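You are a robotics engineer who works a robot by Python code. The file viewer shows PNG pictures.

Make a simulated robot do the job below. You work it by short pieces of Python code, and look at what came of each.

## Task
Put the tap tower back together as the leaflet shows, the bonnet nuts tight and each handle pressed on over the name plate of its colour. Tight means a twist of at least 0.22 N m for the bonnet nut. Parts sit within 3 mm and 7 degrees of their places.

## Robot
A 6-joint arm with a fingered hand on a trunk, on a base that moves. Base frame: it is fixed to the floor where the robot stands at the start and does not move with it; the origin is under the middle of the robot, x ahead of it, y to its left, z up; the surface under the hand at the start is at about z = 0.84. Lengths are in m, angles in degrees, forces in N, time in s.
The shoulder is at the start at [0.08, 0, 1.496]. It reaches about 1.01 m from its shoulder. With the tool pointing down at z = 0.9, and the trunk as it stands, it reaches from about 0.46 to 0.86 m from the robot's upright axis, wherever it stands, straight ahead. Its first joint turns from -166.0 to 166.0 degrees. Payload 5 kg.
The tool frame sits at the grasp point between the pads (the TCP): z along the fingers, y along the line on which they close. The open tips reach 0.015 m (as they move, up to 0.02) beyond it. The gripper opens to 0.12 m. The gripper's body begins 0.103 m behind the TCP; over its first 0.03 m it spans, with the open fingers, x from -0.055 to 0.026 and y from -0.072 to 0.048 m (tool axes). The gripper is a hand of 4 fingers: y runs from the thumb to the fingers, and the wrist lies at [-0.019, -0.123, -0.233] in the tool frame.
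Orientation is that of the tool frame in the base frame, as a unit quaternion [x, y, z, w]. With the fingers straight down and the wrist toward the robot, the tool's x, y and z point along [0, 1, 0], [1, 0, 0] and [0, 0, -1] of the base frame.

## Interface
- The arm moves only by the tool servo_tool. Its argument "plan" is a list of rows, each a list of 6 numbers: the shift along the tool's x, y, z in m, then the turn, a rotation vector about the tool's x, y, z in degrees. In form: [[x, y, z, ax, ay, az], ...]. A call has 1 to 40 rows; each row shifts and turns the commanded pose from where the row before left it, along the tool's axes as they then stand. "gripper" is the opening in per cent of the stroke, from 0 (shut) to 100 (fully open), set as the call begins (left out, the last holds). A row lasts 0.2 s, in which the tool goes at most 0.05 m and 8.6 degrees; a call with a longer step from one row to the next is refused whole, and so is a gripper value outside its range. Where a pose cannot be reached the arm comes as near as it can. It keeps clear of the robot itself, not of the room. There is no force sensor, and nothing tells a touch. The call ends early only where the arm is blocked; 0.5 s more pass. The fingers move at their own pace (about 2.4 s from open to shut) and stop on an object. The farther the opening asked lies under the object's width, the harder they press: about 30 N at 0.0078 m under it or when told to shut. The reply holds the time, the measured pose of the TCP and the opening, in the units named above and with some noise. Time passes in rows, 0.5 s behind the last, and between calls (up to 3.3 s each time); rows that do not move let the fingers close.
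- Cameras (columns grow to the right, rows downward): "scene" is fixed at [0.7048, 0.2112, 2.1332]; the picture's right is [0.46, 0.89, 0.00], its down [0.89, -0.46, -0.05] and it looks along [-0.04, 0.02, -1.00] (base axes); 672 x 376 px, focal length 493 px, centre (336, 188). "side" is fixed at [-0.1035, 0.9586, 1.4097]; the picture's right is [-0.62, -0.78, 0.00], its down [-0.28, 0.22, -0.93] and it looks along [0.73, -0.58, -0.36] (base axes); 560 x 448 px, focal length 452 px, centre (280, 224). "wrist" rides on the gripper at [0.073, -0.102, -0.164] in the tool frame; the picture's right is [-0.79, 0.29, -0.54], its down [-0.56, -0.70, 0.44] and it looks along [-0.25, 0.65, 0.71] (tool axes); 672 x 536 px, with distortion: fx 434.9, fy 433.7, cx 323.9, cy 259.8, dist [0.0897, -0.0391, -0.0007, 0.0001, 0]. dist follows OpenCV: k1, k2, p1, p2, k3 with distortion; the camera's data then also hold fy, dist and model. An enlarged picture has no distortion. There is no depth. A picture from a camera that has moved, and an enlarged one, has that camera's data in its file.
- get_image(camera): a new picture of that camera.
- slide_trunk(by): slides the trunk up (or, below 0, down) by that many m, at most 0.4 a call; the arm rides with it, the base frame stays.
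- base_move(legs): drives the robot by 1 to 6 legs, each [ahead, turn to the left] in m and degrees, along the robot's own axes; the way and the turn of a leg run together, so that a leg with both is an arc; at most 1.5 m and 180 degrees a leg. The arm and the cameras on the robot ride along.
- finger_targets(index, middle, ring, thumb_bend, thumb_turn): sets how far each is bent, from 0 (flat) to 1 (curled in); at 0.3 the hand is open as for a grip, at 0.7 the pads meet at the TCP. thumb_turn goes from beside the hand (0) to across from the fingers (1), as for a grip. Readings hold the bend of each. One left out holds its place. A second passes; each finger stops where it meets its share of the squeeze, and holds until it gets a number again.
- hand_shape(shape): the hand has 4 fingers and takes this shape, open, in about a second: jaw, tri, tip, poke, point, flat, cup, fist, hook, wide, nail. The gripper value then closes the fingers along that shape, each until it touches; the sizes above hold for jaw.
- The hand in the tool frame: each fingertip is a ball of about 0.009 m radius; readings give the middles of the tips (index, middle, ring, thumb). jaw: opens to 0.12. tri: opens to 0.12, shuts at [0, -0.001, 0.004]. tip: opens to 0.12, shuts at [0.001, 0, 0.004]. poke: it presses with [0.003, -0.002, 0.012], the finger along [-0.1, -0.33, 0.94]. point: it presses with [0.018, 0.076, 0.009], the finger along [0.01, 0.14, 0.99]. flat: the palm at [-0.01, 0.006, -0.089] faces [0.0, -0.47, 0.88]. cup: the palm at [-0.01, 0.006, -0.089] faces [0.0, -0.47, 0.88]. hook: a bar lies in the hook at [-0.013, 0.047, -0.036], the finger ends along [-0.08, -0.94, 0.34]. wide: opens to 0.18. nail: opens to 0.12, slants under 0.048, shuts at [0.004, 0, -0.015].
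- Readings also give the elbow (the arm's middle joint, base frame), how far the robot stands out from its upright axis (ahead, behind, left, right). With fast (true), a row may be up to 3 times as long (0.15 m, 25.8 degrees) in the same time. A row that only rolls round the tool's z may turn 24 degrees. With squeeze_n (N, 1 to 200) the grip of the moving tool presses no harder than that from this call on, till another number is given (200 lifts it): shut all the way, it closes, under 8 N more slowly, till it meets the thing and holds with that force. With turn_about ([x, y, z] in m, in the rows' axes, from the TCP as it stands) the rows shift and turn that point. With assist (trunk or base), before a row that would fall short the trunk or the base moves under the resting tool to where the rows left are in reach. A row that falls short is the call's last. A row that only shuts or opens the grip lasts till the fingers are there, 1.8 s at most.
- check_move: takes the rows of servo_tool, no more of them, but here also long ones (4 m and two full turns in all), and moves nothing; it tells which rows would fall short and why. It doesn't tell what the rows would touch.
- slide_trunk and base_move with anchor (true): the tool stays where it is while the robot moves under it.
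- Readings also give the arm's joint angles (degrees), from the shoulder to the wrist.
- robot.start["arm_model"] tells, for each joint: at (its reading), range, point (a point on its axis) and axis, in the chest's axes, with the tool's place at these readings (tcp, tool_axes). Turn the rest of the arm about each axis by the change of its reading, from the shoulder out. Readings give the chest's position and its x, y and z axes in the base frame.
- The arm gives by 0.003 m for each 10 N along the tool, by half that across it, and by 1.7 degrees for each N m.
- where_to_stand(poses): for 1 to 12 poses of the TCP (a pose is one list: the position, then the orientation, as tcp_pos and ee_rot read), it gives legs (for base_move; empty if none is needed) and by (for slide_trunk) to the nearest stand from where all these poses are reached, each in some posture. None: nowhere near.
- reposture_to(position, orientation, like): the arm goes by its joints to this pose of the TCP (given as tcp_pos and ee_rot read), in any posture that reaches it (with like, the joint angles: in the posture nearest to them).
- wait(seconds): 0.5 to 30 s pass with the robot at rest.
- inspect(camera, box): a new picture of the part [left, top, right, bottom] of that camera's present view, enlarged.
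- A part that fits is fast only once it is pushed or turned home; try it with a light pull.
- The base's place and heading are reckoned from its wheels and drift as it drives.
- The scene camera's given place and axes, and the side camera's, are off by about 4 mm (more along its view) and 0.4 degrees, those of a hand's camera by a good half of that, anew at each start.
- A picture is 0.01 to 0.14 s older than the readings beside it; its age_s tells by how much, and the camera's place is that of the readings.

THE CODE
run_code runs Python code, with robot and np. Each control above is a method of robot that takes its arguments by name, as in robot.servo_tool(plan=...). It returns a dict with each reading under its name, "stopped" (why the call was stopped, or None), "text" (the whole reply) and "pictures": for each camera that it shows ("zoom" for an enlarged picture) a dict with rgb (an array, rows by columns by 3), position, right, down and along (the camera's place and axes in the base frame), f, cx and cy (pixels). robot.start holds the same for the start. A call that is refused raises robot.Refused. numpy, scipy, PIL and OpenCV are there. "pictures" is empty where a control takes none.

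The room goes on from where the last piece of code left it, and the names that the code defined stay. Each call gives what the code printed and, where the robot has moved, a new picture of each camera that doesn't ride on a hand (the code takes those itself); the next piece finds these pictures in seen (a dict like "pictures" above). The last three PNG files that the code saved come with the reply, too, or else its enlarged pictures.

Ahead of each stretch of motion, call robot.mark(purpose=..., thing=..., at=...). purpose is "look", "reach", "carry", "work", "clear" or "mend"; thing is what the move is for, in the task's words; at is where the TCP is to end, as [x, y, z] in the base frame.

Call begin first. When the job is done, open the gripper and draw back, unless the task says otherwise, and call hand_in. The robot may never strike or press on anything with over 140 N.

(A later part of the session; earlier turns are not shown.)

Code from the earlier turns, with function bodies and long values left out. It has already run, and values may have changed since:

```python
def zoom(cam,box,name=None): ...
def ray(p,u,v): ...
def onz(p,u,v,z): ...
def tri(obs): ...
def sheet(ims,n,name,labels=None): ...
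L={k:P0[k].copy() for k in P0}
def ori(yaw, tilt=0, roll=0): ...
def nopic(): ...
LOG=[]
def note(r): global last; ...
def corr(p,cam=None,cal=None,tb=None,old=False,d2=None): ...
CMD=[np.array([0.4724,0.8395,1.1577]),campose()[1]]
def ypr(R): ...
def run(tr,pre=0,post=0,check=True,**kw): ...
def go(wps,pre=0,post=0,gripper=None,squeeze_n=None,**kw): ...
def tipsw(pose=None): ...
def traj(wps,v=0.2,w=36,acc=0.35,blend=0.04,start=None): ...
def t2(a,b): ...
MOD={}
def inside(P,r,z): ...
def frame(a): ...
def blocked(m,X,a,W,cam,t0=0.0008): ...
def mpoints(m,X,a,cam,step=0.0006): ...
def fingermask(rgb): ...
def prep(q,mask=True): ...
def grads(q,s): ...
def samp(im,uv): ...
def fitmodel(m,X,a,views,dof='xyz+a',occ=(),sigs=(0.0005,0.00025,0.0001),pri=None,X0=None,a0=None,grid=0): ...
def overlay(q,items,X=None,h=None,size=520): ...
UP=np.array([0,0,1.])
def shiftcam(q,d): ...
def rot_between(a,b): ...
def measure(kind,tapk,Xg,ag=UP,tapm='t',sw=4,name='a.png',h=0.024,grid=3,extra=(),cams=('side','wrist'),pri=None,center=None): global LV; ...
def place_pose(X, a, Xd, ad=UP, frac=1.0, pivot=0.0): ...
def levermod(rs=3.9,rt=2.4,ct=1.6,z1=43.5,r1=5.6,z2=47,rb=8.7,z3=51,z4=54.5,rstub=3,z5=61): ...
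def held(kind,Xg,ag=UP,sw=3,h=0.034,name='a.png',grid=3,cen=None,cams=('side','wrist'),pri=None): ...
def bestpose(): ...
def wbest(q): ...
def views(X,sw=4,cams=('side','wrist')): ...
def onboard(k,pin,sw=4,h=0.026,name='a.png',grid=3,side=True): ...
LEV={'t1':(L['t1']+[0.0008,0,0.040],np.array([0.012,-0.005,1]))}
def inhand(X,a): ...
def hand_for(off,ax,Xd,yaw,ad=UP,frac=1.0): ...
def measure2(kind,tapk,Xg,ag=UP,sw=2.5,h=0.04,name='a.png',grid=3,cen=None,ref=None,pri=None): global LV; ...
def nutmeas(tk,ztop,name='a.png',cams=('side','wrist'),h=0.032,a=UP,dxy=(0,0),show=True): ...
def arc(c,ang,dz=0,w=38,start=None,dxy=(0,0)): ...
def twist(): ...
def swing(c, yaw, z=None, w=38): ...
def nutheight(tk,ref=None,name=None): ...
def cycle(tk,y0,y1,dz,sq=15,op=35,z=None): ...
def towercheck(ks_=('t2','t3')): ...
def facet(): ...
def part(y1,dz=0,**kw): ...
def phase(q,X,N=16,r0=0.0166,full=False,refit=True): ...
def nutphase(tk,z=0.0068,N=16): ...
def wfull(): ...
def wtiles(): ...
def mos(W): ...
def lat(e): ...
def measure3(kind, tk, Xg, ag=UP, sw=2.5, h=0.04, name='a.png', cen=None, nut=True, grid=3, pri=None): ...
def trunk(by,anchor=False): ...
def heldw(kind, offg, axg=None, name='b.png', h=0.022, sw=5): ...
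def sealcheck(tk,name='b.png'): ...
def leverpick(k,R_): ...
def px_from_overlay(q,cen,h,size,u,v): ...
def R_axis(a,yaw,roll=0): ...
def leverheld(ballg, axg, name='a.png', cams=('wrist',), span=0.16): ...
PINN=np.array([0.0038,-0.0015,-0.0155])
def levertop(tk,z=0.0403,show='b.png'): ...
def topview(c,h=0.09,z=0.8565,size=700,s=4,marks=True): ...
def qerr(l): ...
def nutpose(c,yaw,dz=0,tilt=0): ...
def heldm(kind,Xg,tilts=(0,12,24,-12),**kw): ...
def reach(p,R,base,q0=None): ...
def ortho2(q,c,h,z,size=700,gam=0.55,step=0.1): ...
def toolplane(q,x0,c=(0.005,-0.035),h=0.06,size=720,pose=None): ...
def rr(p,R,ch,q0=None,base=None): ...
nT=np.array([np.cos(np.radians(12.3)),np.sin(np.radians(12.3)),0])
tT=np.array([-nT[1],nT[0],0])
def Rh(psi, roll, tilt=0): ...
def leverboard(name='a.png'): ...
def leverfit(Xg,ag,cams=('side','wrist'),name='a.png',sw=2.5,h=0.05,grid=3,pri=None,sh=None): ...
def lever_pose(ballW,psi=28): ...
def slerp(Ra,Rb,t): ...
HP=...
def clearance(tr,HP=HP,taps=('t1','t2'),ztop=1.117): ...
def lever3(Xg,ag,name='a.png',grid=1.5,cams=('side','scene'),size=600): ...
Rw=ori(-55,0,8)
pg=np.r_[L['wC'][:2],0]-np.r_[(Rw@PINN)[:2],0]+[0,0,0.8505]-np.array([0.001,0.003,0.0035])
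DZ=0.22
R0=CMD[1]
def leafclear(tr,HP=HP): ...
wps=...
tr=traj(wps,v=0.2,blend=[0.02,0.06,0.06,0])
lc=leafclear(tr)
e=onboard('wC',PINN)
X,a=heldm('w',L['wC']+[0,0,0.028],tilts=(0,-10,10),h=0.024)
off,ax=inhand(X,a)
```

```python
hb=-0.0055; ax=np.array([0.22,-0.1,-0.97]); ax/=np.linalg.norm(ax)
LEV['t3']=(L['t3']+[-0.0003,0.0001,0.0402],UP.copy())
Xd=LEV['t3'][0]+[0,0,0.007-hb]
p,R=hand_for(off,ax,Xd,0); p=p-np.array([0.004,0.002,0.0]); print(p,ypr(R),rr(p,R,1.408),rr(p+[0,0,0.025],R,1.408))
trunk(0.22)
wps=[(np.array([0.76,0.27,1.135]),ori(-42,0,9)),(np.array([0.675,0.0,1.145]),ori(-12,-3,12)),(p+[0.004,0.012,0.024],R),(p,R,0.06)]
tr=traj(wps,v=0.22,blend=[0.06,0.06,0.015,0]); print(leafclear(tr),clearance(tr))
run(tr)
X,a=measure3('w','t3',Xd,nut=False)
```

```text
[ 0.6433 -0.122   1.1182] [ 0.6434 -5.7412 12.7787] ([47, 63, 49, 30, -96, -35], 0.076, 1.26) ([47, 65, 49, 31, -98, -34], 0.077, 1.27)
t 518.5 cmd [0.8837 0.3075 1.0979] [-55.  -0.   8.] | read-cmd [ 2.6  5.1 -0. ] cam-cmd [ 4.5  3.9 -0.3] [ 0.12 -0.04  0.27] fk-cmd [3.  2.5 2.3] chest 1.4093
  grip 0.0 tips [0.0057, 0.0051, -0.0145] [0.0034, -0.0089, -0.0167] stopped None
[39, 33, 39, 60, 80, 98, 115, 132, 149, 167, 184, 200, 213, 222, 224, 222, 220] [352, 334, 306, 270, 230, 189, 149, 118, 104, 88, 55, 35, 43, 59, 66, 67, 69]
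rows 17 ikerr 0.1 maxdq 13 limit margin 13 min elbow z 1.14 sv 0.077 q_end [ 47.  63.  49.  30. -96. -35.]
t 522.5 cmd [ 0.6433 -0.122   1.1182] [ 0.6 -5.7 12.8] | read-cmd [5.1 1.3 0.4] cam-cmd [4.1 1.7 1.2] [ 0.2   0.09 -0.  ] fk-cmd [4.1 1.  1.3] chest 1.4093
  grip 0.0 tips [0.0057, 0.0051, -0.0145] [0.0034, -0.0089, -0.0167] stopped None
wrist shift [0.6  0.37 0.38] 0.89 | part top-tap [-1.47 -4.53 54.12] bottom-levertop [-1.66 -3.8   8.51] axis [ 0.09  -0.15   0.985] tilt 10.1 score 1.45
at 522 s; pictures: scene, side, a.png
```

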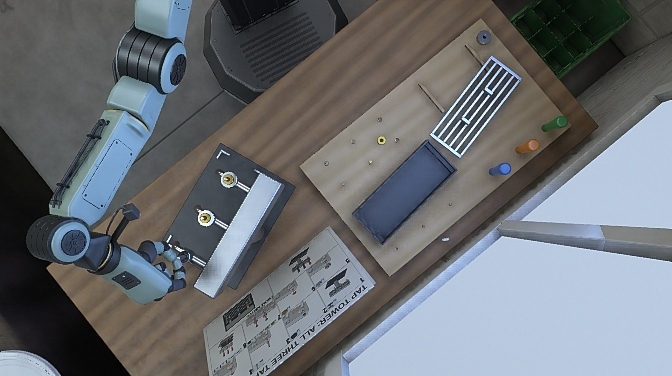

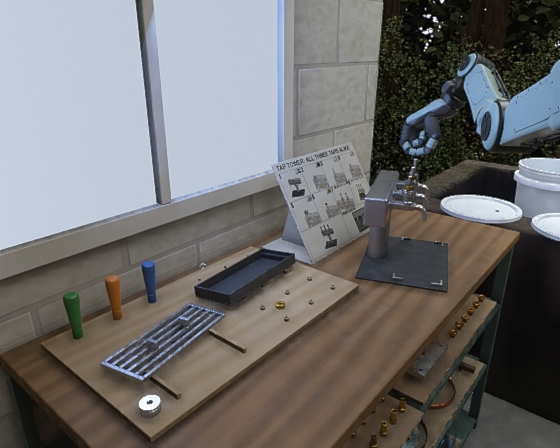

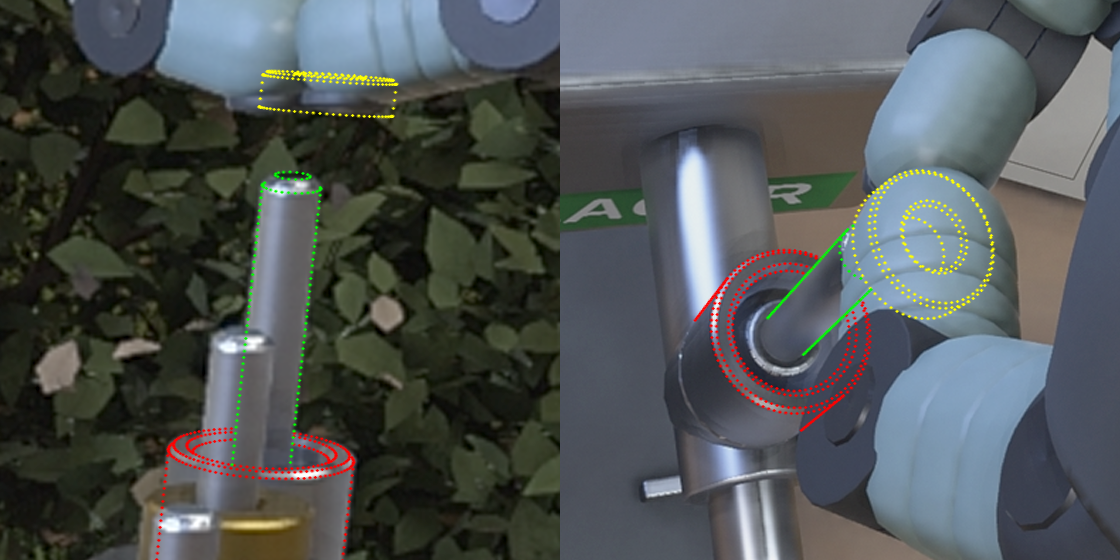

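```python
A_=corr(zoom('scene',[390,207,502,270]),'scene'); B_=corr(zoom('side',[156,228,250,303]),'side')
sheet([A_,B_],2,'a.png')
```

```text
at 522 s; pictures: a.png
```

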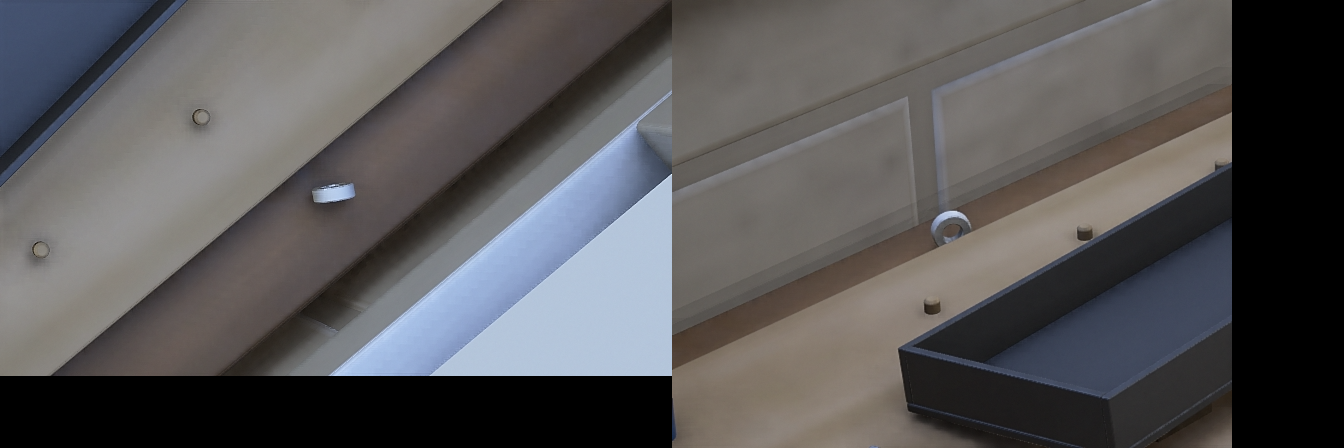

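```python
Xc,r_=tri([(A_,334,192),(B_,951-672,229)]); print(Xc,r_)
best=None
V=views(Xc,6,('scene','side'))
for q in V: q['mask'][:]=False
for hd in (150,161,172):
    a0=np.array([np.cos(np.radians(hd)),np.sin(np.radians(hd)),0.])
    X,a,s=fitmodel(MOD['w'],Xc+a0*0.00275,a0,V,'xyz+a',grid=1.5)
    if best is None or s>best[2]: best=(X,a,s)
XW,aW,s=best; CW=XW-0.00275*aW; print('centre',CW,'axis',aW,'heading',np.degrees(np.arctan2(aW[1],aW[0])),s,'n',CW@nT,'t',CW@tT, MOD['w']['P'])
sheet([overlay(q,[(MOD['w'],XW,aW)],CW,0.03,500) for q in V],2,'a.png')
# edges from the scene zoom
def nline(pts,z): return [round(float(onz(A_,u,v,z)@nT),4) for u,v in pts]
print('board edge',nline([(55,375),(270,188),(500,0)],0.8565),'bench back edge',nline([(222,375),(450,190),(670,2)],0.845),'sill top',nline([(333,375),(500,236),(636,122)],1.052))
sheet([topview(CW,h=0.07,z=0.85,size=700,s=6)],1,'b.png')
```

```text
[0.9058 0.4341 0.8508] [0.00018245205567995156, 0.00018245205568001848]
centre [0.9067 0.4337 0.8495] axis [-0.9513  0.2947 -0.0901] heading 162.7860208799359 2.3021315498475134 n 0.9782718417459051 t 0.2306258418751588 [[ 0.0048  0.    ]
 [ 0.0086  0.    ]
 [ 0.0091 -0.0005]
 [ 0.0091 -0.005 ]
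 [ 0.0086 -0.0055]
 [ 0.0048 -0.0055]
 [ 0.0043 -0.005 ]
 [ 0.0043 -0.0005]]
board edge [0.959, 0.9572, 0.9592] bench back edge [1.0076, 1.0101, 1.0095] sill top [0.9903, 0.9909, 0.9913]
at 522 s; pictures: a.png, b.png
```

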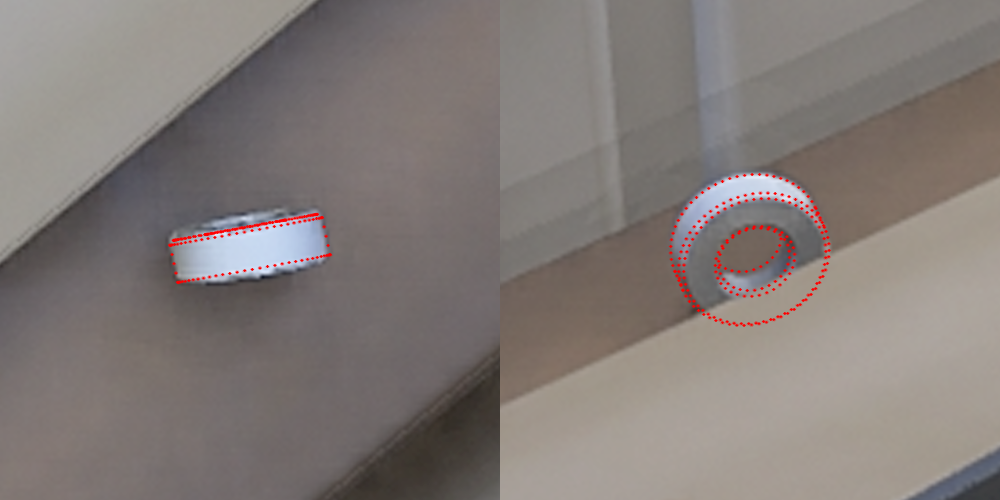

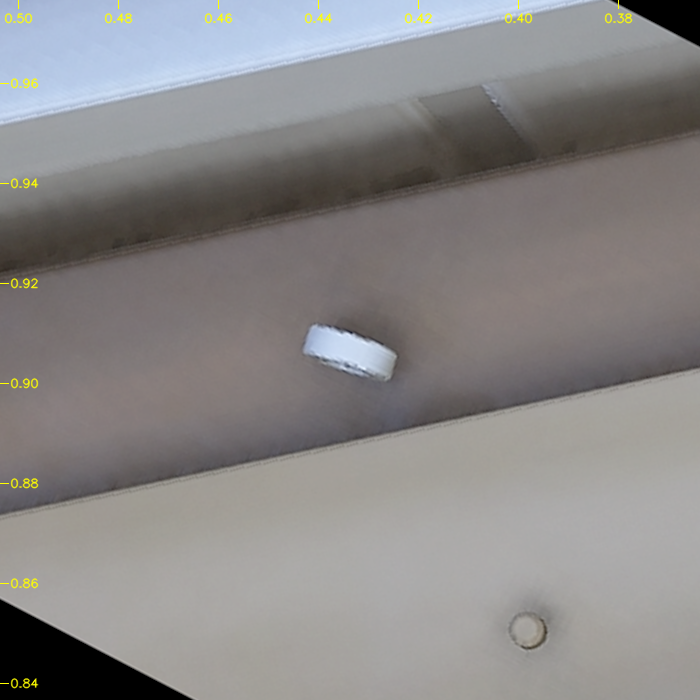

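```python
# wall: cross of the two vertical planes through one mortar joint
o1,d1=ray(A_,322,323); o2,d2=ray(B_,925-672,160)
s_=np.linalg.solve(np.c_[d1[:2],-d2[:2]],(o2-o1)[:2]); Wl=o1+d1*s_[0]; print('wall',Wl,Wl@nT,(o2+d2*s_[1]))
o2,d2=ray(B_,700-672,151); s_=(0.991-o2@nT)/(d2@nT); print('sill underside?',o2+d2*s_)
Bs=corr(zoom('side',[130,120,330,280]),'side'); o2,d2=ray(Bs,880-672,255); s_=(0.991-o2@nT)/(d2@nT); print('sill underside',o2+d2*s_); nopic()
PINP=np.array([0.001,0,0.004])
for yaw,roll in ((-52,14),(-52,16),(-52,18),(-48,14),(-55,18)):
    R=ori(yaw,0,roll); p=np.r_[CW[:2],0.8535]-R@PINP; print(yaw,roll,[rr(p,R,ch) for ch in (1.1,1.15,1.2)])
print([ (l['t'],l['grip_width'],l['fingertips'],l['bend']) for l in LOG if l.get('shape')=='tip'])
```

```text
wall [0.967  0.4134 0.7778] 1.0329028012000734 [0.967  0.4134 0.8573]
sill underside? [0.8932 0.5553 0.9301]
sill underside [0.9253 0.4081 1.0004]
-52 14 [([-12, 71, 39, -28, -81, 67], 0.058, 1.0), ([-12, 68, 37, -28, -77, 69], 0.054, 1.03), ([-12, 66, 31, -29, -71, 72], 0.043, 1.07)]
-52 16 [([-12, 68, 43, -27, -82, 66], 0.068, 0.99), ([-12, 65, 41, -27, -77, 69], 0.064, 1.02), ([-12, 64, 37, -28, -72, 72], 0.055, 1.05)]
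-52 18 [([-12, 67, 47, -26, -82, 67], 0.077, 0.97), ([-12, 63, 45, -26, -77, 69], 0.073, 1.0), ([-11, 61, 41, -27, -72, 72], 0.065, 1.04)]
-48 14 [([-11, 69, 42, -25, -81, 62], 0.066, 0.99), ([-11, 66, 40, -26, -76, 64], 0.062, 1.02), ([-11, 64, 36, -27, -71, 67], 0.053, 1.06)]
-55 18 [([-12, 67, 45, -28, -82, 70], 0.072, 0.98), ([-12, 64, 43, -28, -78, 72], 0.068, 1.01), ([-12, 63, 38, -29, -72, 76], 0.059, 1.05)]
[(20.5, 0.1137, [[0.0002, 0.0684, 0.0037], [-0.0118, -0.0034, -0.0545], [-0.0333, -0.0083, -0.0642], [0.0004, -0.0685, 0.0031]], [0.3, 0.93, 0.95, 0.35, 0.98]), (23.4, 0.0289, [[0.0008, 0.0215, 0.005], [-0.0111, -0.0039, -0.0546], [-0.0331, -0.008, -0.0662], [-0.0003, -0.0237, 0.0034]], [0.61, 0.93, 0.95, 0.61, 1.0]), (24.3, 0.0152, [[0.0028, 0.0169, 0.005], [-0.0111, -0.0039, -0.0546], [-0.0331, -0.008, -0.0662], [-0.0001, -0.0159, 0.004]], [0.64, 0.93, 0.95, 0.66, 1.0]), (25.8, 0.0, [[0.0025, 0.008, 0.0059], [-0.0108, -0.0044, -0.0556], [-0.0331, -0.008, -0.0662], [0.0003, -0.0075, 0.0038]], [0.67, 0.93, 0.95, 0.7, 1.0])]
at 522 s; pictures: n.png
```

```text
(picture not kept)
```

```python
Rw=ori(-52,0,16); bias=np.array([0.002,0.004,0.003])
pw=np.r_[CW[:2],0.853]-Rw@PINP-bias
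robot.mark(purpose='mend',thing='white washer',at=pw.tolist())
go([(CMD[0]+[0.003,0.006,0.034],ori(-3,-3,12))],v=0.12)
note(robot.hand_shape(shape='tip'))
DZ=0.25; ppre=pw-nT*0.045+[0,0,0.034]
wps=[(np.array([0.70,0.08,1.165]),ori(-20,0,13)),(np.array([0.78,0.30,1.15]),ori(-42,0,15)),(ppre+[0,0,DZ],Rw)]
tr=traj(wps,v=0.22,blend=[0.06,0.06,0]); print(leafclear(tr),clearance(tr,taps=('t1','t2','t3')),((ppre+HP@Rw.T)@nT).max())
run(tr,gripper=15)
trunk(-DZ)
```

```text
rows 3 ikerr 0.0 maxdq 5 limit margin 16 min elbow z 1.25 sv 0.082 q_end [ 47.  61.  59.  31. -99. -29.]
t 523.5 cmd [ 0.6463 -0.116   1.1522] [-3. -3. 12.] | read-cmd [3.6 1.7 2.1] cam-cmd [4.7 0.  1.5] [ 0.01 -0.    0.33] fk-cmd [ 3.3 -0.1  2. ] chest 1.4093
  grip 0.0 tips [0.0057, 0.0051, -0.0145] [0.0034, -0.0089, -0.0167] stopped None
[231, 224, 212, 198, 183, 168, 151, 133, 114, 97, 86, 86, 94, 113, 135, 143, 147] [39, 39, 45, 53, 84, 108, 120, 138, 168, 205, 244, 282, 318, 354, 381, 398, 405] 0.9663762312989048
rows 17 ikerr 0.0 maxdq 7 limit margin 12 min elbow z 1.14 sv 0.101 q_end [-11.  57.  63. -26. -89.  62.]
t 528.5 cmd [0.8591 0.4189 1.1376] [-52.  -0.  16.] | read-cmd [0.4 3.6 3. ] cam-cmd [1.5 2.5 3.2] [0.   0.36 0.41] fk-cmd [0.6 1.9 4.3] chest 1.4093
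  grip 0.0203 tips [0.0016, 0.0177, 0.0052] [0.0006, -0.0191, 0.0026] stopped None
t 531.9 cmd [0.8591 0.4189 0.887 ] [-52.  -0.  16.] | read-cmd [0.1 3.  4.5] cam-cmd [1.4 1.6 3.1] [0.03 0.35 0.36] fk-cmd [-0.3  1.4  3.2] chest 1.1587
  grip 0.0203 tips [0.0016, 0.0177, 0.0052] [0.0006, -0.0191, 0.0026] stopped None
at 532 s; pictures: scene, side
```

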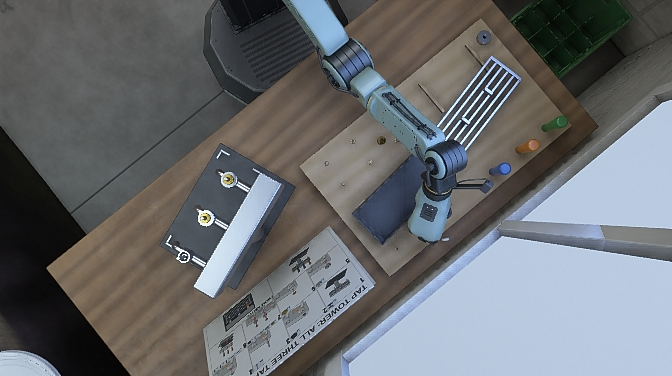

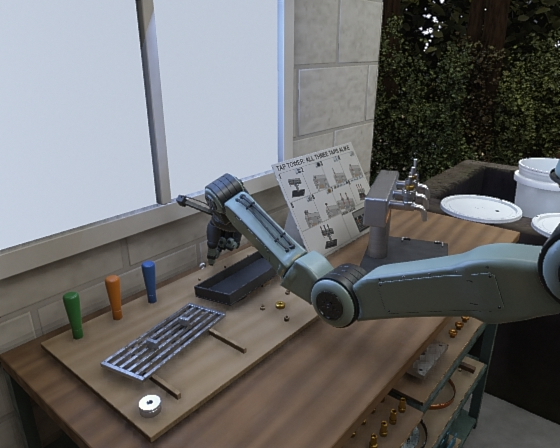

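```python
def wstand(name='a.png',cams=('side','wrist'),dof='xyz+a',sw=4,h=0.03):
    V=views(CW,sw,cams); X,a,s=fitmodel(MOD['w'],XW,aW,V,dof,grid=3); c=X-0.00275*a; p,R=bestpose(); T=tipsw((p,R)); m=(T[0]+T[3])/2
    print('centre',c,'d',((c-CW)*1e3).round(1),'heading',np.degrees(np.arctan2(a[1],a[0])).round(1),a[2].round(2),round(s,2),'| centre-mid tips',((c-m)*1e3).round(1),'true-cmd',((p-CMD[0])*1e3).round(1))
    ims=[overlay(q,[(MOD['w'],X,a)],CW+[0,0,0.006],h,560) for q in V]; sheet(ims,len(ims),name); return c,a,V
aW=np.array([aW[0],aW[1],0]); aW/=np.linalg.norm(aW); XW=CW+0.00275*aW
c1,a1,V=wstand('b.png')
ph=np.r_[c1[:2],0.874]-Rw@PINP-(bestpose()[0]-CMD[0])
go([(ph+[0,0,0.005]-nT*0.008,Rw),(ph,Rw)],v=0.06,blend=0.008)
c2,a2,V=wstand('a.png')
```

```text
centre [0.9049 0.4345 0.8501] d [-1.7  0.7  0.6] heading 162.8 -0.01 1.68 | centre-mid tips [ 44.3  11.8 -37. ] true-cmd [0.3 2.  3.5]
rows 5 ikerr 0.0 maxdq 5 limit margin 27 min elbow z 0.98 sv 0.067 q_end [-12.  65.  43. -27. -78.  68.]
t 533.2 cmd [0.903  0.4312 0.874 ] [-52.  -0.  16.] | read-cmd [0.7 2.  4.1] cam-cmd [1.8 2.7 5.7] [ 0.26 -0.    0.39] fk-cmd [0.3 3.  4.3] chest 1.1586
  grip 0.0203 tips [0.0016, 0.0177, 0.0052] [0.0006, -0.0191, 0.0026] stopped None
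centre [0.9059 0.4341 0.8494] d [-0.7  0.3 -0. ] heading 162.6 0.0 1.24 | centre-mid tips [  0.8  -1.6 -25.8] true-cmd [0.9 2.6 4.7]
at 533 s; pictures: scene, side, b.png, a.png
```

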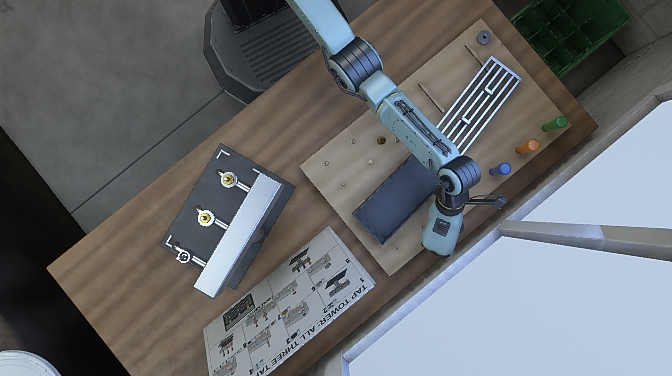

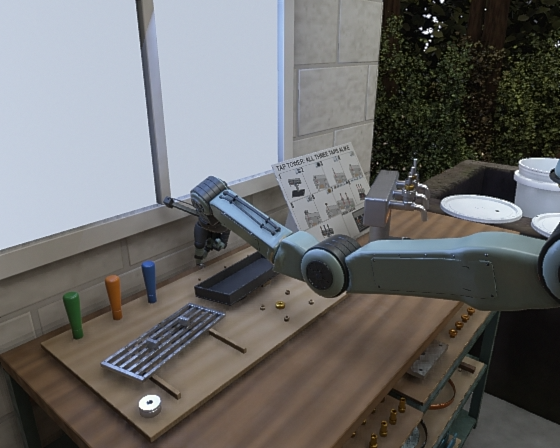

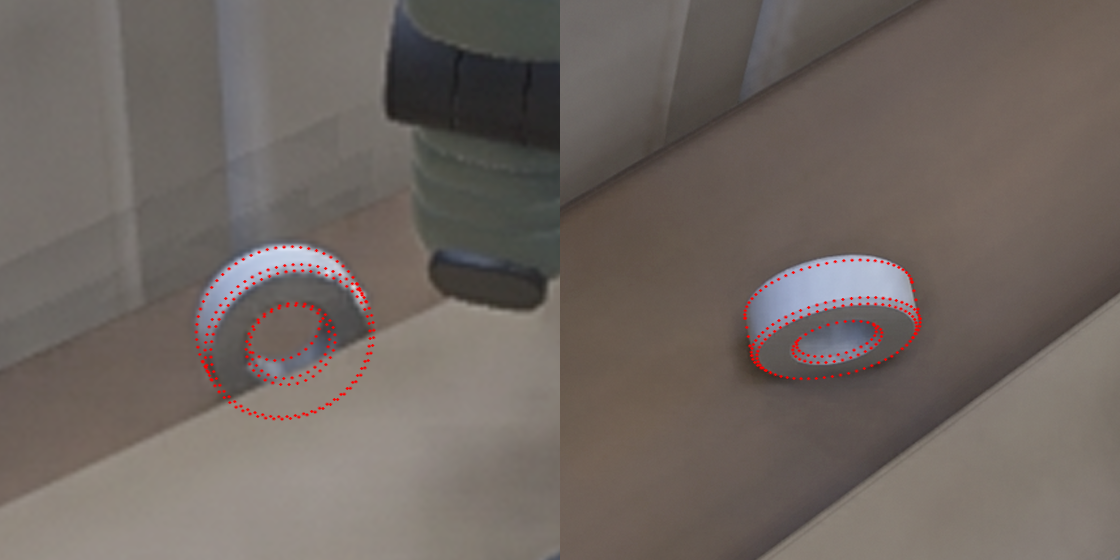

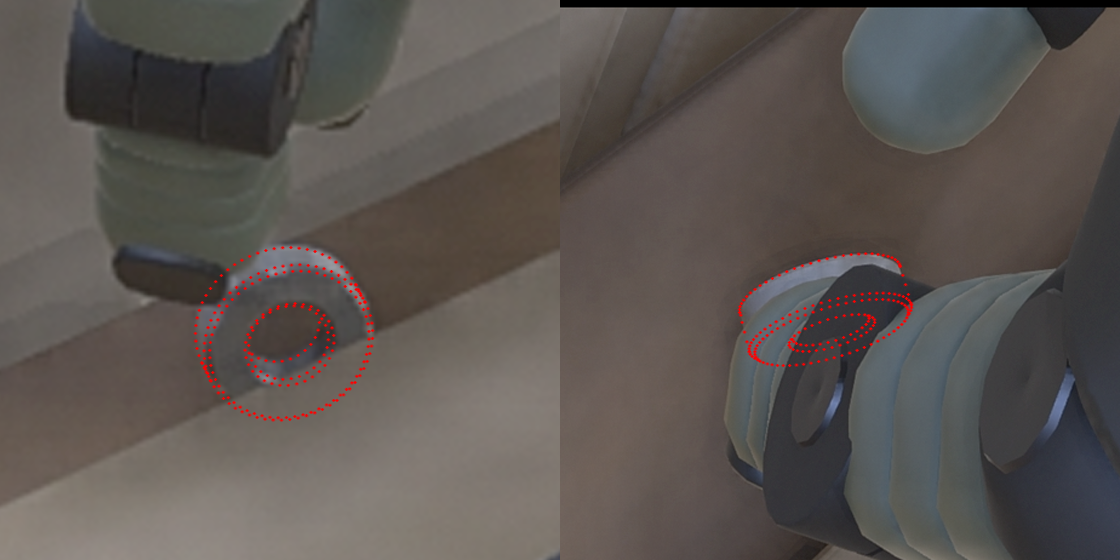

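```python
p1=CMD[0]+[0.0013,-0.0015,-0.002]
go([(p1,Rw),(p1+[0,0,-0.008],Rw)],v=0.02,blend=0.001,gripper=12,pre=1)
c2,a2,V=wstand('a.png'); T=tipsw(bestpose())
print('slab distance',[round(float((t-c2)@a2*1e3),1) for t in (T[0],T[3])],'thumb n from edge',(T[3]@nT-(c2@nT-0.0193))*1e3)
```

```text
rows 3 ikerr 0.1 maxdq 1 limit margin 37 min elbow z 1.02 sv 0.065 q_end [-11.  65.  41. -27. -77.  69.]
t 534.7 cmd [0.9043 0.4297 0.864 ] [-52.  -0.  16.] | read-cmd [1.3 2.5 4.2] cam-cmd [2.8 1.6 4.8] [ 0.15 -0.1   0.36] fk-cmd [0.7 3.5 4.4] chest 1.1586
  grip 0.0137 tips [0.0024, 0.0158, 0.0043] [-0.0001, -0.017, 0.0026] stopped None
centre [0.9063 0.433  0.8487] d [-0.4 -0.7 -0.8] heading 160.8 0.05 1.14 | centre-mid tips [ -0.8  -1.1 -16.8] true-cmd [1.5 2.7 4.5]
slab distance [-14.1, 15.1] thumb n from edge 11.835829577358513
at 535 s; pictures: scene, side, a.png
```

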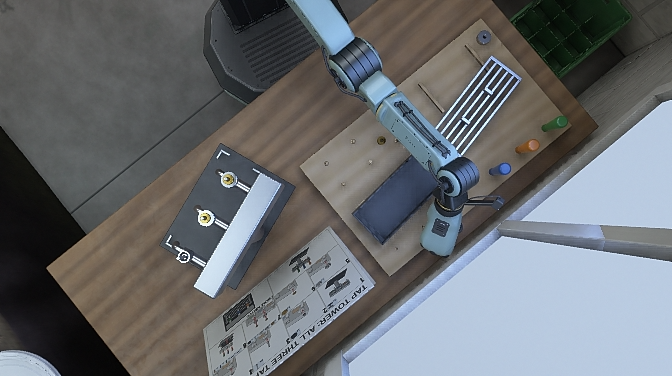

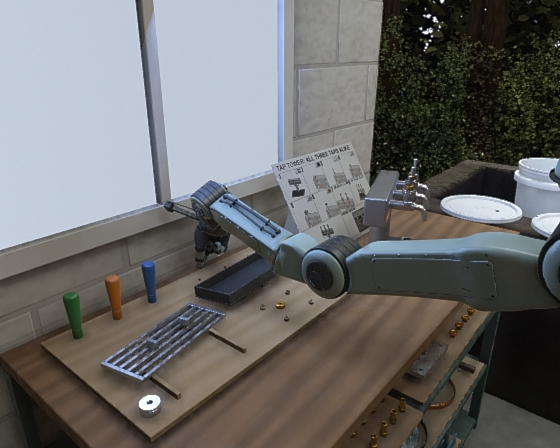

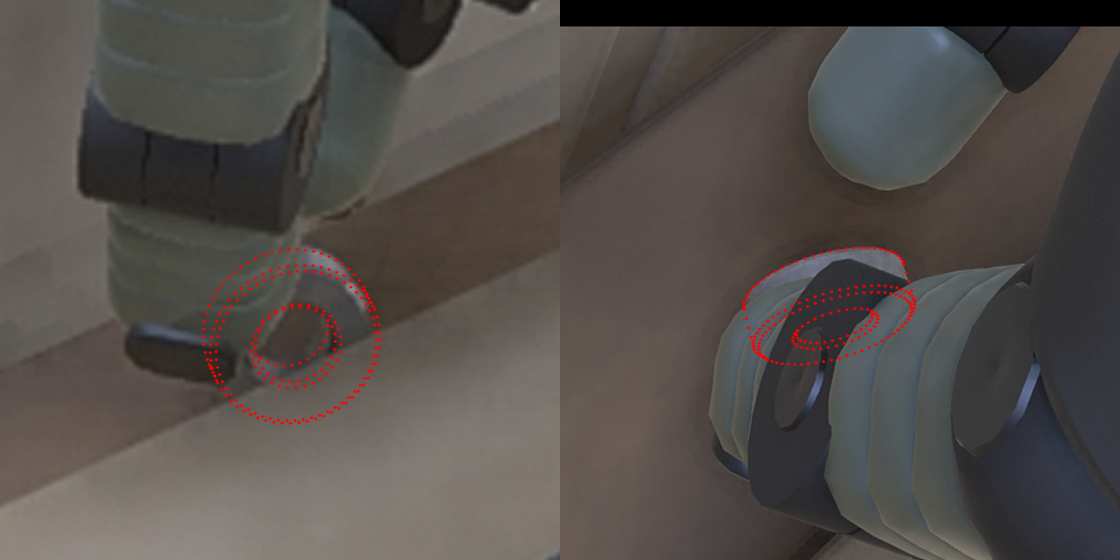

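```python
go([(CMD[0]+[0,0,-0.0125],Rw)],v=0.018)
p,R=bestpose(); T=tipsw((p,R)); print(T[0],T[3],last['chest axes'][0])
V=views(CW,4); sheet([overlay(q,[(MOD['w'],XW+[-0.0005,0.0002,0],aW)],CW+[0,0,0.006],0.03,560) for q in V],2,'a.png')
print('slab distance',[round(float((t-CW-[-0.0005,0.0002,0])@aW*1e3),1) for t in (T[0],T[3])])
```

```text
rows 4 ikerr 0.0 maxdq 0 limit margin 38 min elbow z 1.02 sv 0.063 q_end [-11.  65.  40. -27. -76.  69.]
t 535.9 cmd [0.9043 0.4297 0.8515] [-52.  -0.  16.] | read-cmd [1.8 4.  4.7] cam-cmd [2.2 3.4 3.3] [ 0.22 -0.14  0.32] fk-cmd [0.2 3.7 3.8] chest 1.1586
  grip 0.0141 tips [0.0024, 0.0158, 0.0043] [0.0015, -0.017, 0.0031] stopped None
[0.9181 0.4232 0.852 ] [0.8968 0.4482 0.8529] [0.9999, 0.011, -0.0001]
slab distance [-14.6, 13.1]
at 536 s; pictures: scene, side, a.png
```

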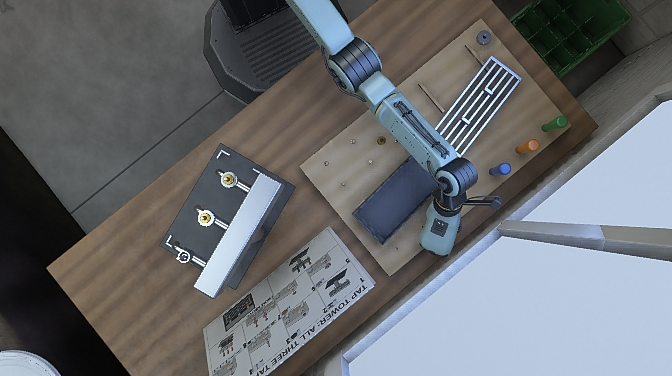

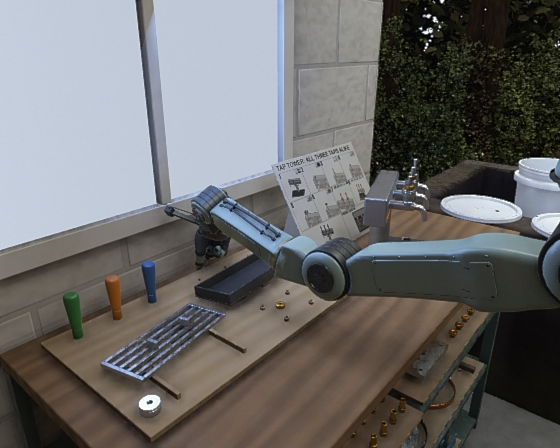

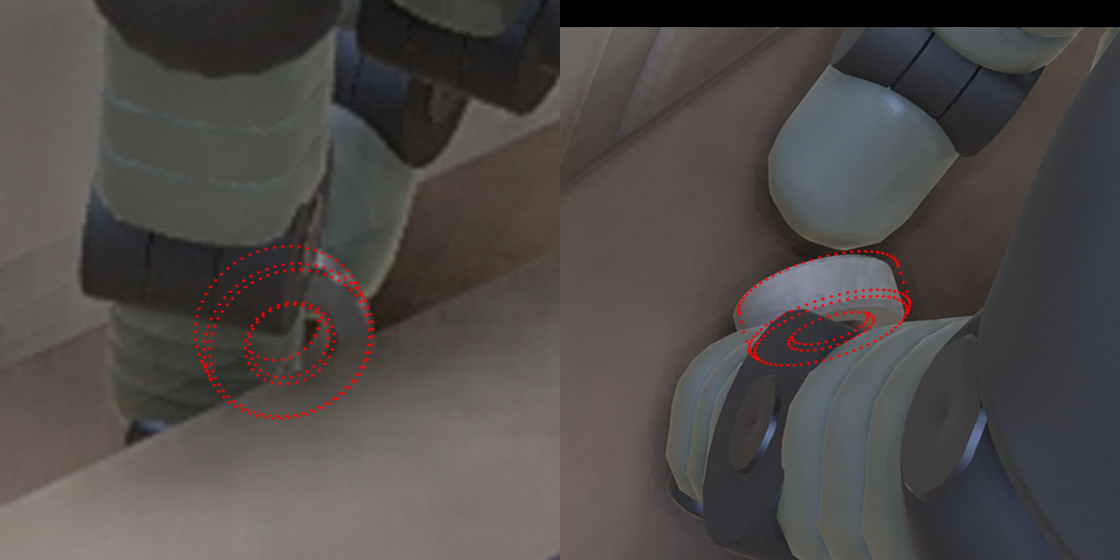

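```python
run([],post=2,gripper=0,squeeze_n=5)
p,R=bestpose(); T=tipsw((p,R)); m=(T[0]+T[3])/2; print(T[0],T[3],np.linalg.norm(T[0]-T[3]))
V=views(CW,4); sheet([overlay(q,[],CW+[0,0,0.006],0.03,560) for q in V],2,'a.png')
```

```text
t 537.0 cmd [0.9043 0.4297 0.8515] [-52.  -0.  16.] | read-cmd [0.8 2.1 5.4] cam-cmd [1.3 2.4 4. ] [ 0.19 -0.06  0.4 ] fk-cmd [0.5 1.9 4.6] chest 1.1586
  grip 0.0001 tips [0.0024, 0.0053, 0.0052] [-0.0002, -0.0135, 0.0043] stopped None
[0.9114 0.43   0.8519] [0.8976 0.4431 0.852 ] 0.019000263156072367
at 537 s; pictures: scene, side, a.png
```

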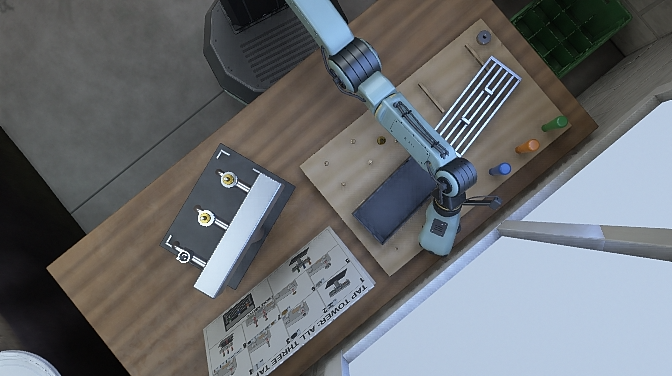

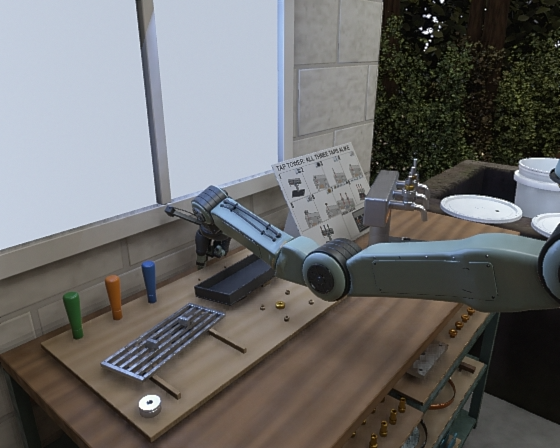

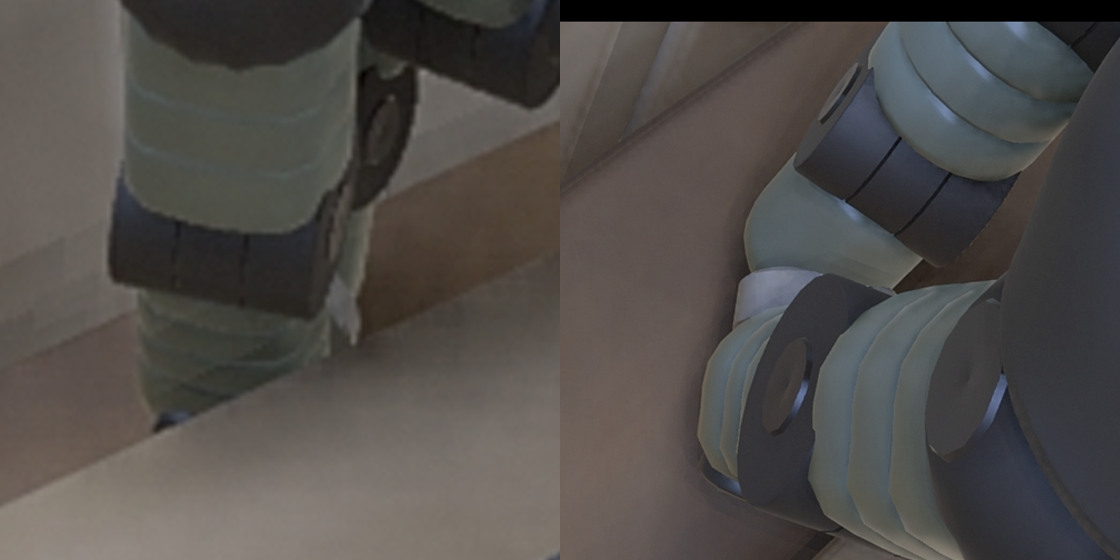

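```python
PL=np.array([0.613,0.300])
robot.mark(purpose='mend',thing='white washer',at=[PL[0],PL[1],0.872])
go([(CMD[0]+[0,0,0.026],Rw,0.04),(CMD[0]+[0,0,0.042]-nT*0.05,Rw,0.08)],blend=0.008)
def gap(): return float(np.linalg.norm(np.array(last['fingertips'][0])-last['fingertips'][3]))
print(gap())
p,R=bestpose(); T=tipsw((p,R)); m=(T[0]+T[3])/2; u=(T[3]-T[0])/np.linalg.norm(T[3]-T[0])
V=views(m,4); X,a,s=fitmodel(MOD['w'],m+0.00275*u,u,V,'xyz',grid=2.25); print((R.T@(X-0.00275*u-p)).round(4))
sheet([overlay(q,[(MOD['w'],X,a)],m,0.03,560) for q in V],2,'a.png')
```

```text
rows 7 ikerr 0.1 maxdq 7 limit margin 25 min elbow z 0.97 sv 0.064 q_end [-11.  57.  64. -26. -90.  62.]
t 538.9 cmd [0.8555 0.4191 0.8935] [-52.  -0.  16.] | read-cmd [1.2 2.8 3.7] cam-cmd [2.  1.3 3.6] [ 0.25 -0.2   0.4 ] fk-cmd [0.3 2.5 3.8] chest 1.1586
  grip 0.0001 tips [0.0024, 0.0053, 0.0052] [0.0012, -0.0153, 0.0043] stopped None
0.02065453945262397
[ 0.0021 -0.0015  0.0043]
at 539 s; pictures: scene, side, a.png
```

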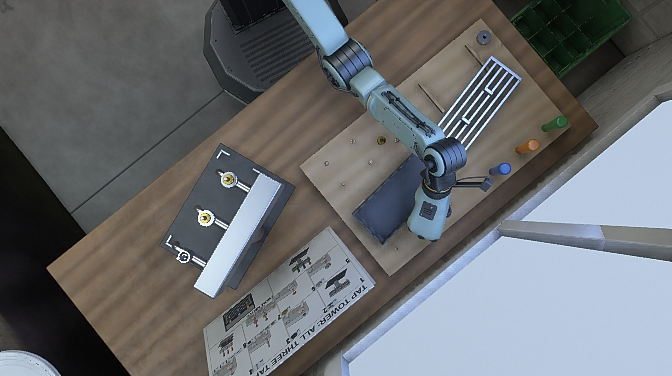

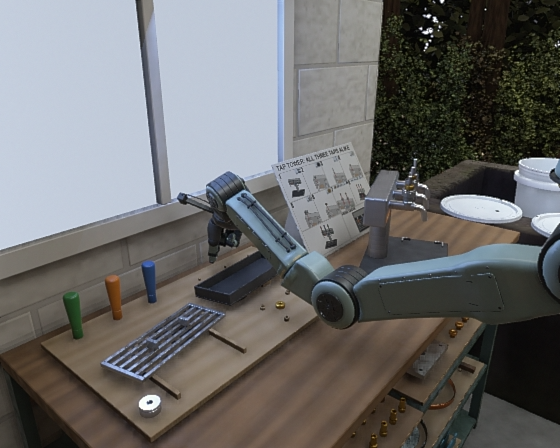

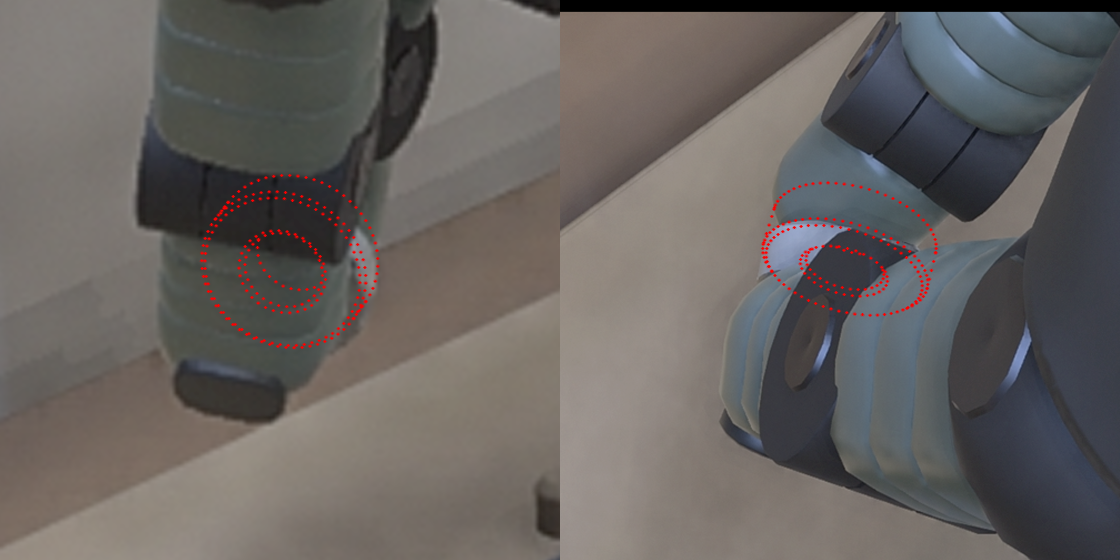

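```python
trunk(0.25); print(gap()); assert gap()>0.018
Rp=ori(12,0,0); PINF=np.array([0.0015,-0.004,0.0048])
pp=np.r_[PL-nT[:2]*0.012,0.8565+0.0125]-Rp@PINF-np.array([0.002,0.002,0.002])
wps=[(pp+[0.03,0.015,0.10],ori(2,0,2)),(pp+[0,0,0.04],Rp,0.15),(pp+[0,0,0.008],Rp,0.06)]
go(wps,v=0.22,blend=[0.05,0.01,0]); print(gap())
p,R=bestpose(); T=tipsw((p,R)); m=(T[0]+T[3])/2; u=(T[3]-T[0])/np.linalg.norm(T[3]-T[0]); print(m)
V=views(m,4); X,a,s=fitmodel(MOD['w'],m+0.00275*u+[0,0,-0.001],u,V,'xyz+a',grid=1.5,pri=(0.002,0.2)); c=X-0.00275*a; print(c,(c-m)*1e3,a)
sheet([overlay(q,[(MOD['w'],X,a)],m,0.03,560) for q in V],2,'a.png')
```

```text
t 542.4 cmd [0.8555 0.4191 1.1415] [-52.  -0.  16.] | read-cmd [1.7 2.9 5.8] cam-cmd [2.1 2.3 5.9] [0.15 0.06 0.36] fk-cmd [0.8 2.4 5.3] chest 1.4066
  grip 0.0001 tips [0.0024, 0.0053, 0.0052] [0.0012, -0.0153, 0.0043] stopped None
0.02065453945262397
rows 15 ikerr 0.1 maxdq 8 limit margin 23 min elbow z 1.01 sv 0.120 q_end [ 10.  10. 103.  13. -79. -20.]
t 545.7 cmd [0.6035 0.2948 0.8798] [12. -0.  0.] | read-cmd [0.9 3.6 6.9] cam-cmd [1.8 4.  8.2] [ 0.12 -0.14  0.27] fk-cmd [0.8 2.5 6.8] chest 1.4067
  grip 0.0001 tips [0.0024, 0.0053, 0.0052] [0.0002, -0.0145, 0.0046] stopped None
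0.019930880562584283
[0.5999 0.2984 0.8821]
[0.6024 0.2982 0.881 ] [ 2.4901 -0.212  -1.1673] [-0.8682 -0.493  -0.0561]
at 546 s; pictures: scene, side, a.png
```

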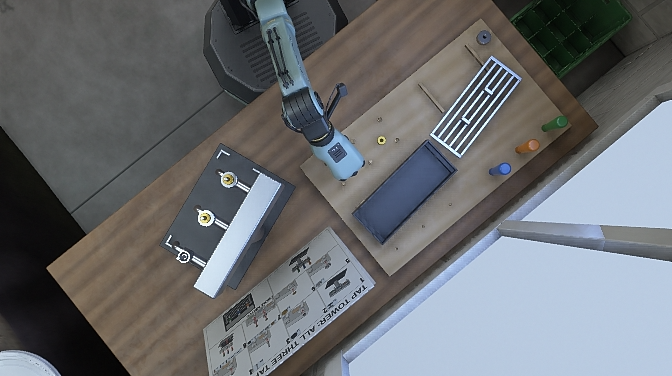

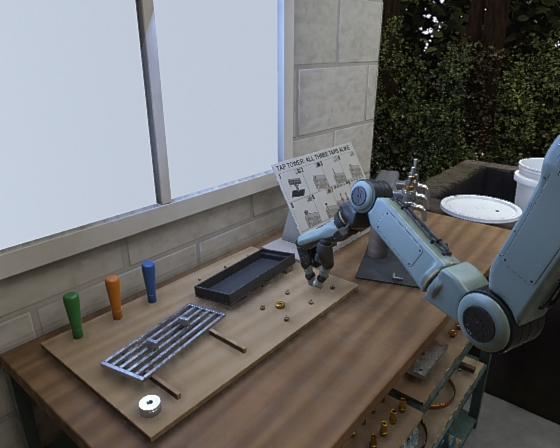

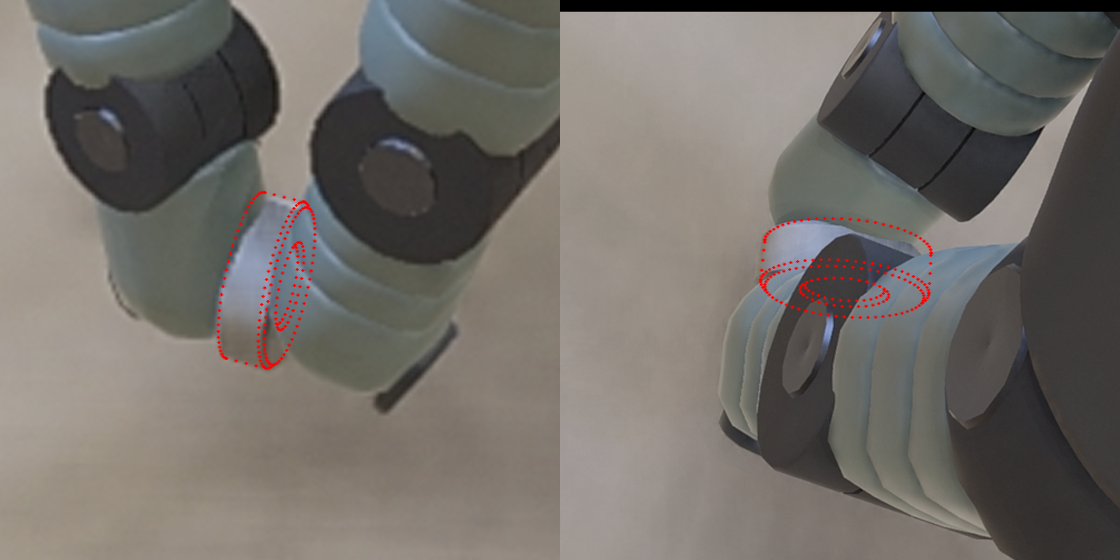

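```python
go([(CMD[0]+[0,0,-0.014],Rp)],v=0.025); print(last['chest axes'][0],tipsw(bestpose())[0])
run([],post=1,gripper=35)
V=views(c-[0,0,0.014],3); sheet([overlay(q,[],c-[0,0,0.014],0.04,560) for q in V],2,'a.png')
```

```text
rows 4 ikerr 0.0 maxdq 1 limit margin 37 min elbow z 1.01 sv 0.150 q_end [ 10.  10. 102.  13. -77. -21.]
t 546.8 cmd [0.6035 0.2948 0.8658] [12. -0.  0.] | read-cmd [2.3 2.7 7.1] cam-cmd [2.  1.7 6.9] [ 0.18 -0.14  0.25] fk-cmd [1.3 2.4 6.7] chest 1.4067
  grip 0.0001 tips [0.0024, 0.0053, 0.0052] [0.0002, -0.0145, 0.0046] stopped None
[0.9999, 0.011, 0.0] [0.61   0.3006 0.8675]
t 548.7 cmd [0.6035 0.2948 0.8658] [12. -0.  0.] | read-cmd [2.4 2.6 7.3] cam-cmd [2.  1.6 7.2] [ 0.18 -0.17  0.24] fk-cmd [1.6 2.3 7.4] chest 1.4067
  grip 0.0438 tips [0.0005, 0.03, 0.005] [0.0001, -0.0338, 0.0041] stopped None
at 549 s; pictures: scene, side, a.png
```

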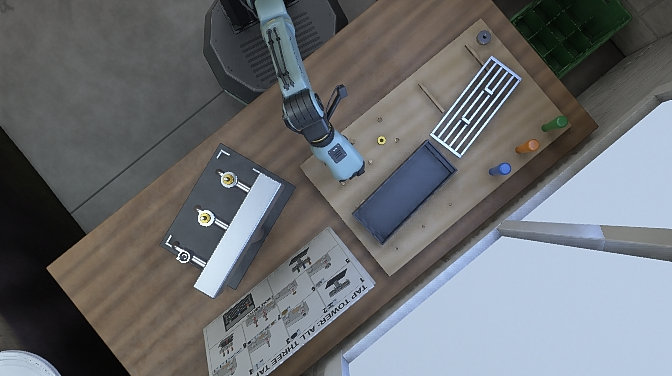

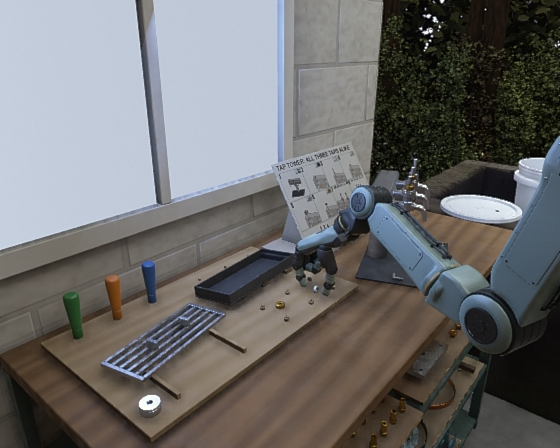

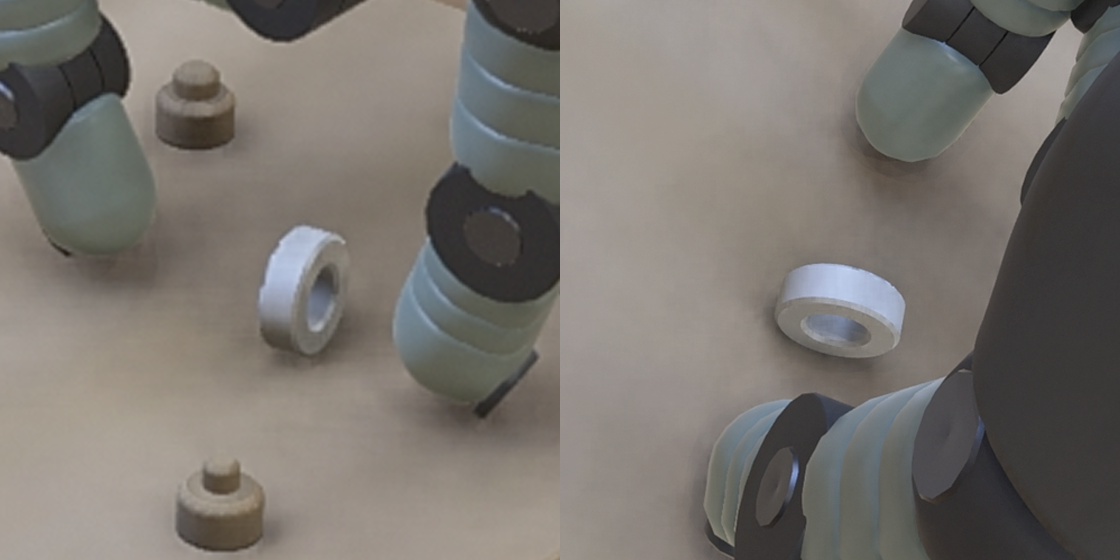

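```python
X,a,s=fitmodel(MOD['w'],c-[0,0,0.0145]+0.00275*a,a,V,'xyz+a',grid=4.5); cw=X-0.00275*a; T=tipsw(bestpose()); print(cw,a,s,T[3])
u=-np.array([a[0],a[1],0]); u/=np.linalg.norm(u)
t1_=np.r_[cw[:2],0.8565+0.0145]-u*0.016; t2_=t1_+u*0.011
d1=t1_-T[3]; d2=t2_-T[3]; print(d1,d2)
c0=CMD[0].copy()
go([(c0+d1,Rp,0.05),(c0+d2,Rp,0.02),(c0+d2+[0,0,0.022]-u*0.006,Rp,0.05)],blend=[0.003,0.001,0])
V=views(cw+u*0.012,3); sheet([overlay(q,[],cw+u*0.012,0.04,560) for q in V],2,'a.png')
```

```text
[0.6    0.2951 0.8649] [-0.9488 -0.3142  0.0324] 1.7939504942413325 [0.5724 0.2899 0.8689]
[0.0124 0.0001 0.0021] [0.0228 0.0035 0.0021]
rows 7 ikerr 0.1 maxdq 2 limit margin 36 min elbow z 1.01 sv 0.151 q_end [ 10.  13. 102.  13. -79. -20.]
t 550.5 cmd [0.6206 0.2965 0.8899] [12. -0.  0.] | read-cmd [2.7 2.5 7.8] cam-cmd [2.8 1.6 7.2] [ 0.16 -0.27  0.14] fk-cmd [0.6 1.6 7.3] chest 1.4067
  grip 0.0424 tips [0.0005, 0.03, 0.005] [-0.0003, -0.0324, 0.0045] stopped None
at 551 s; pictures: scene, side, a.png
```

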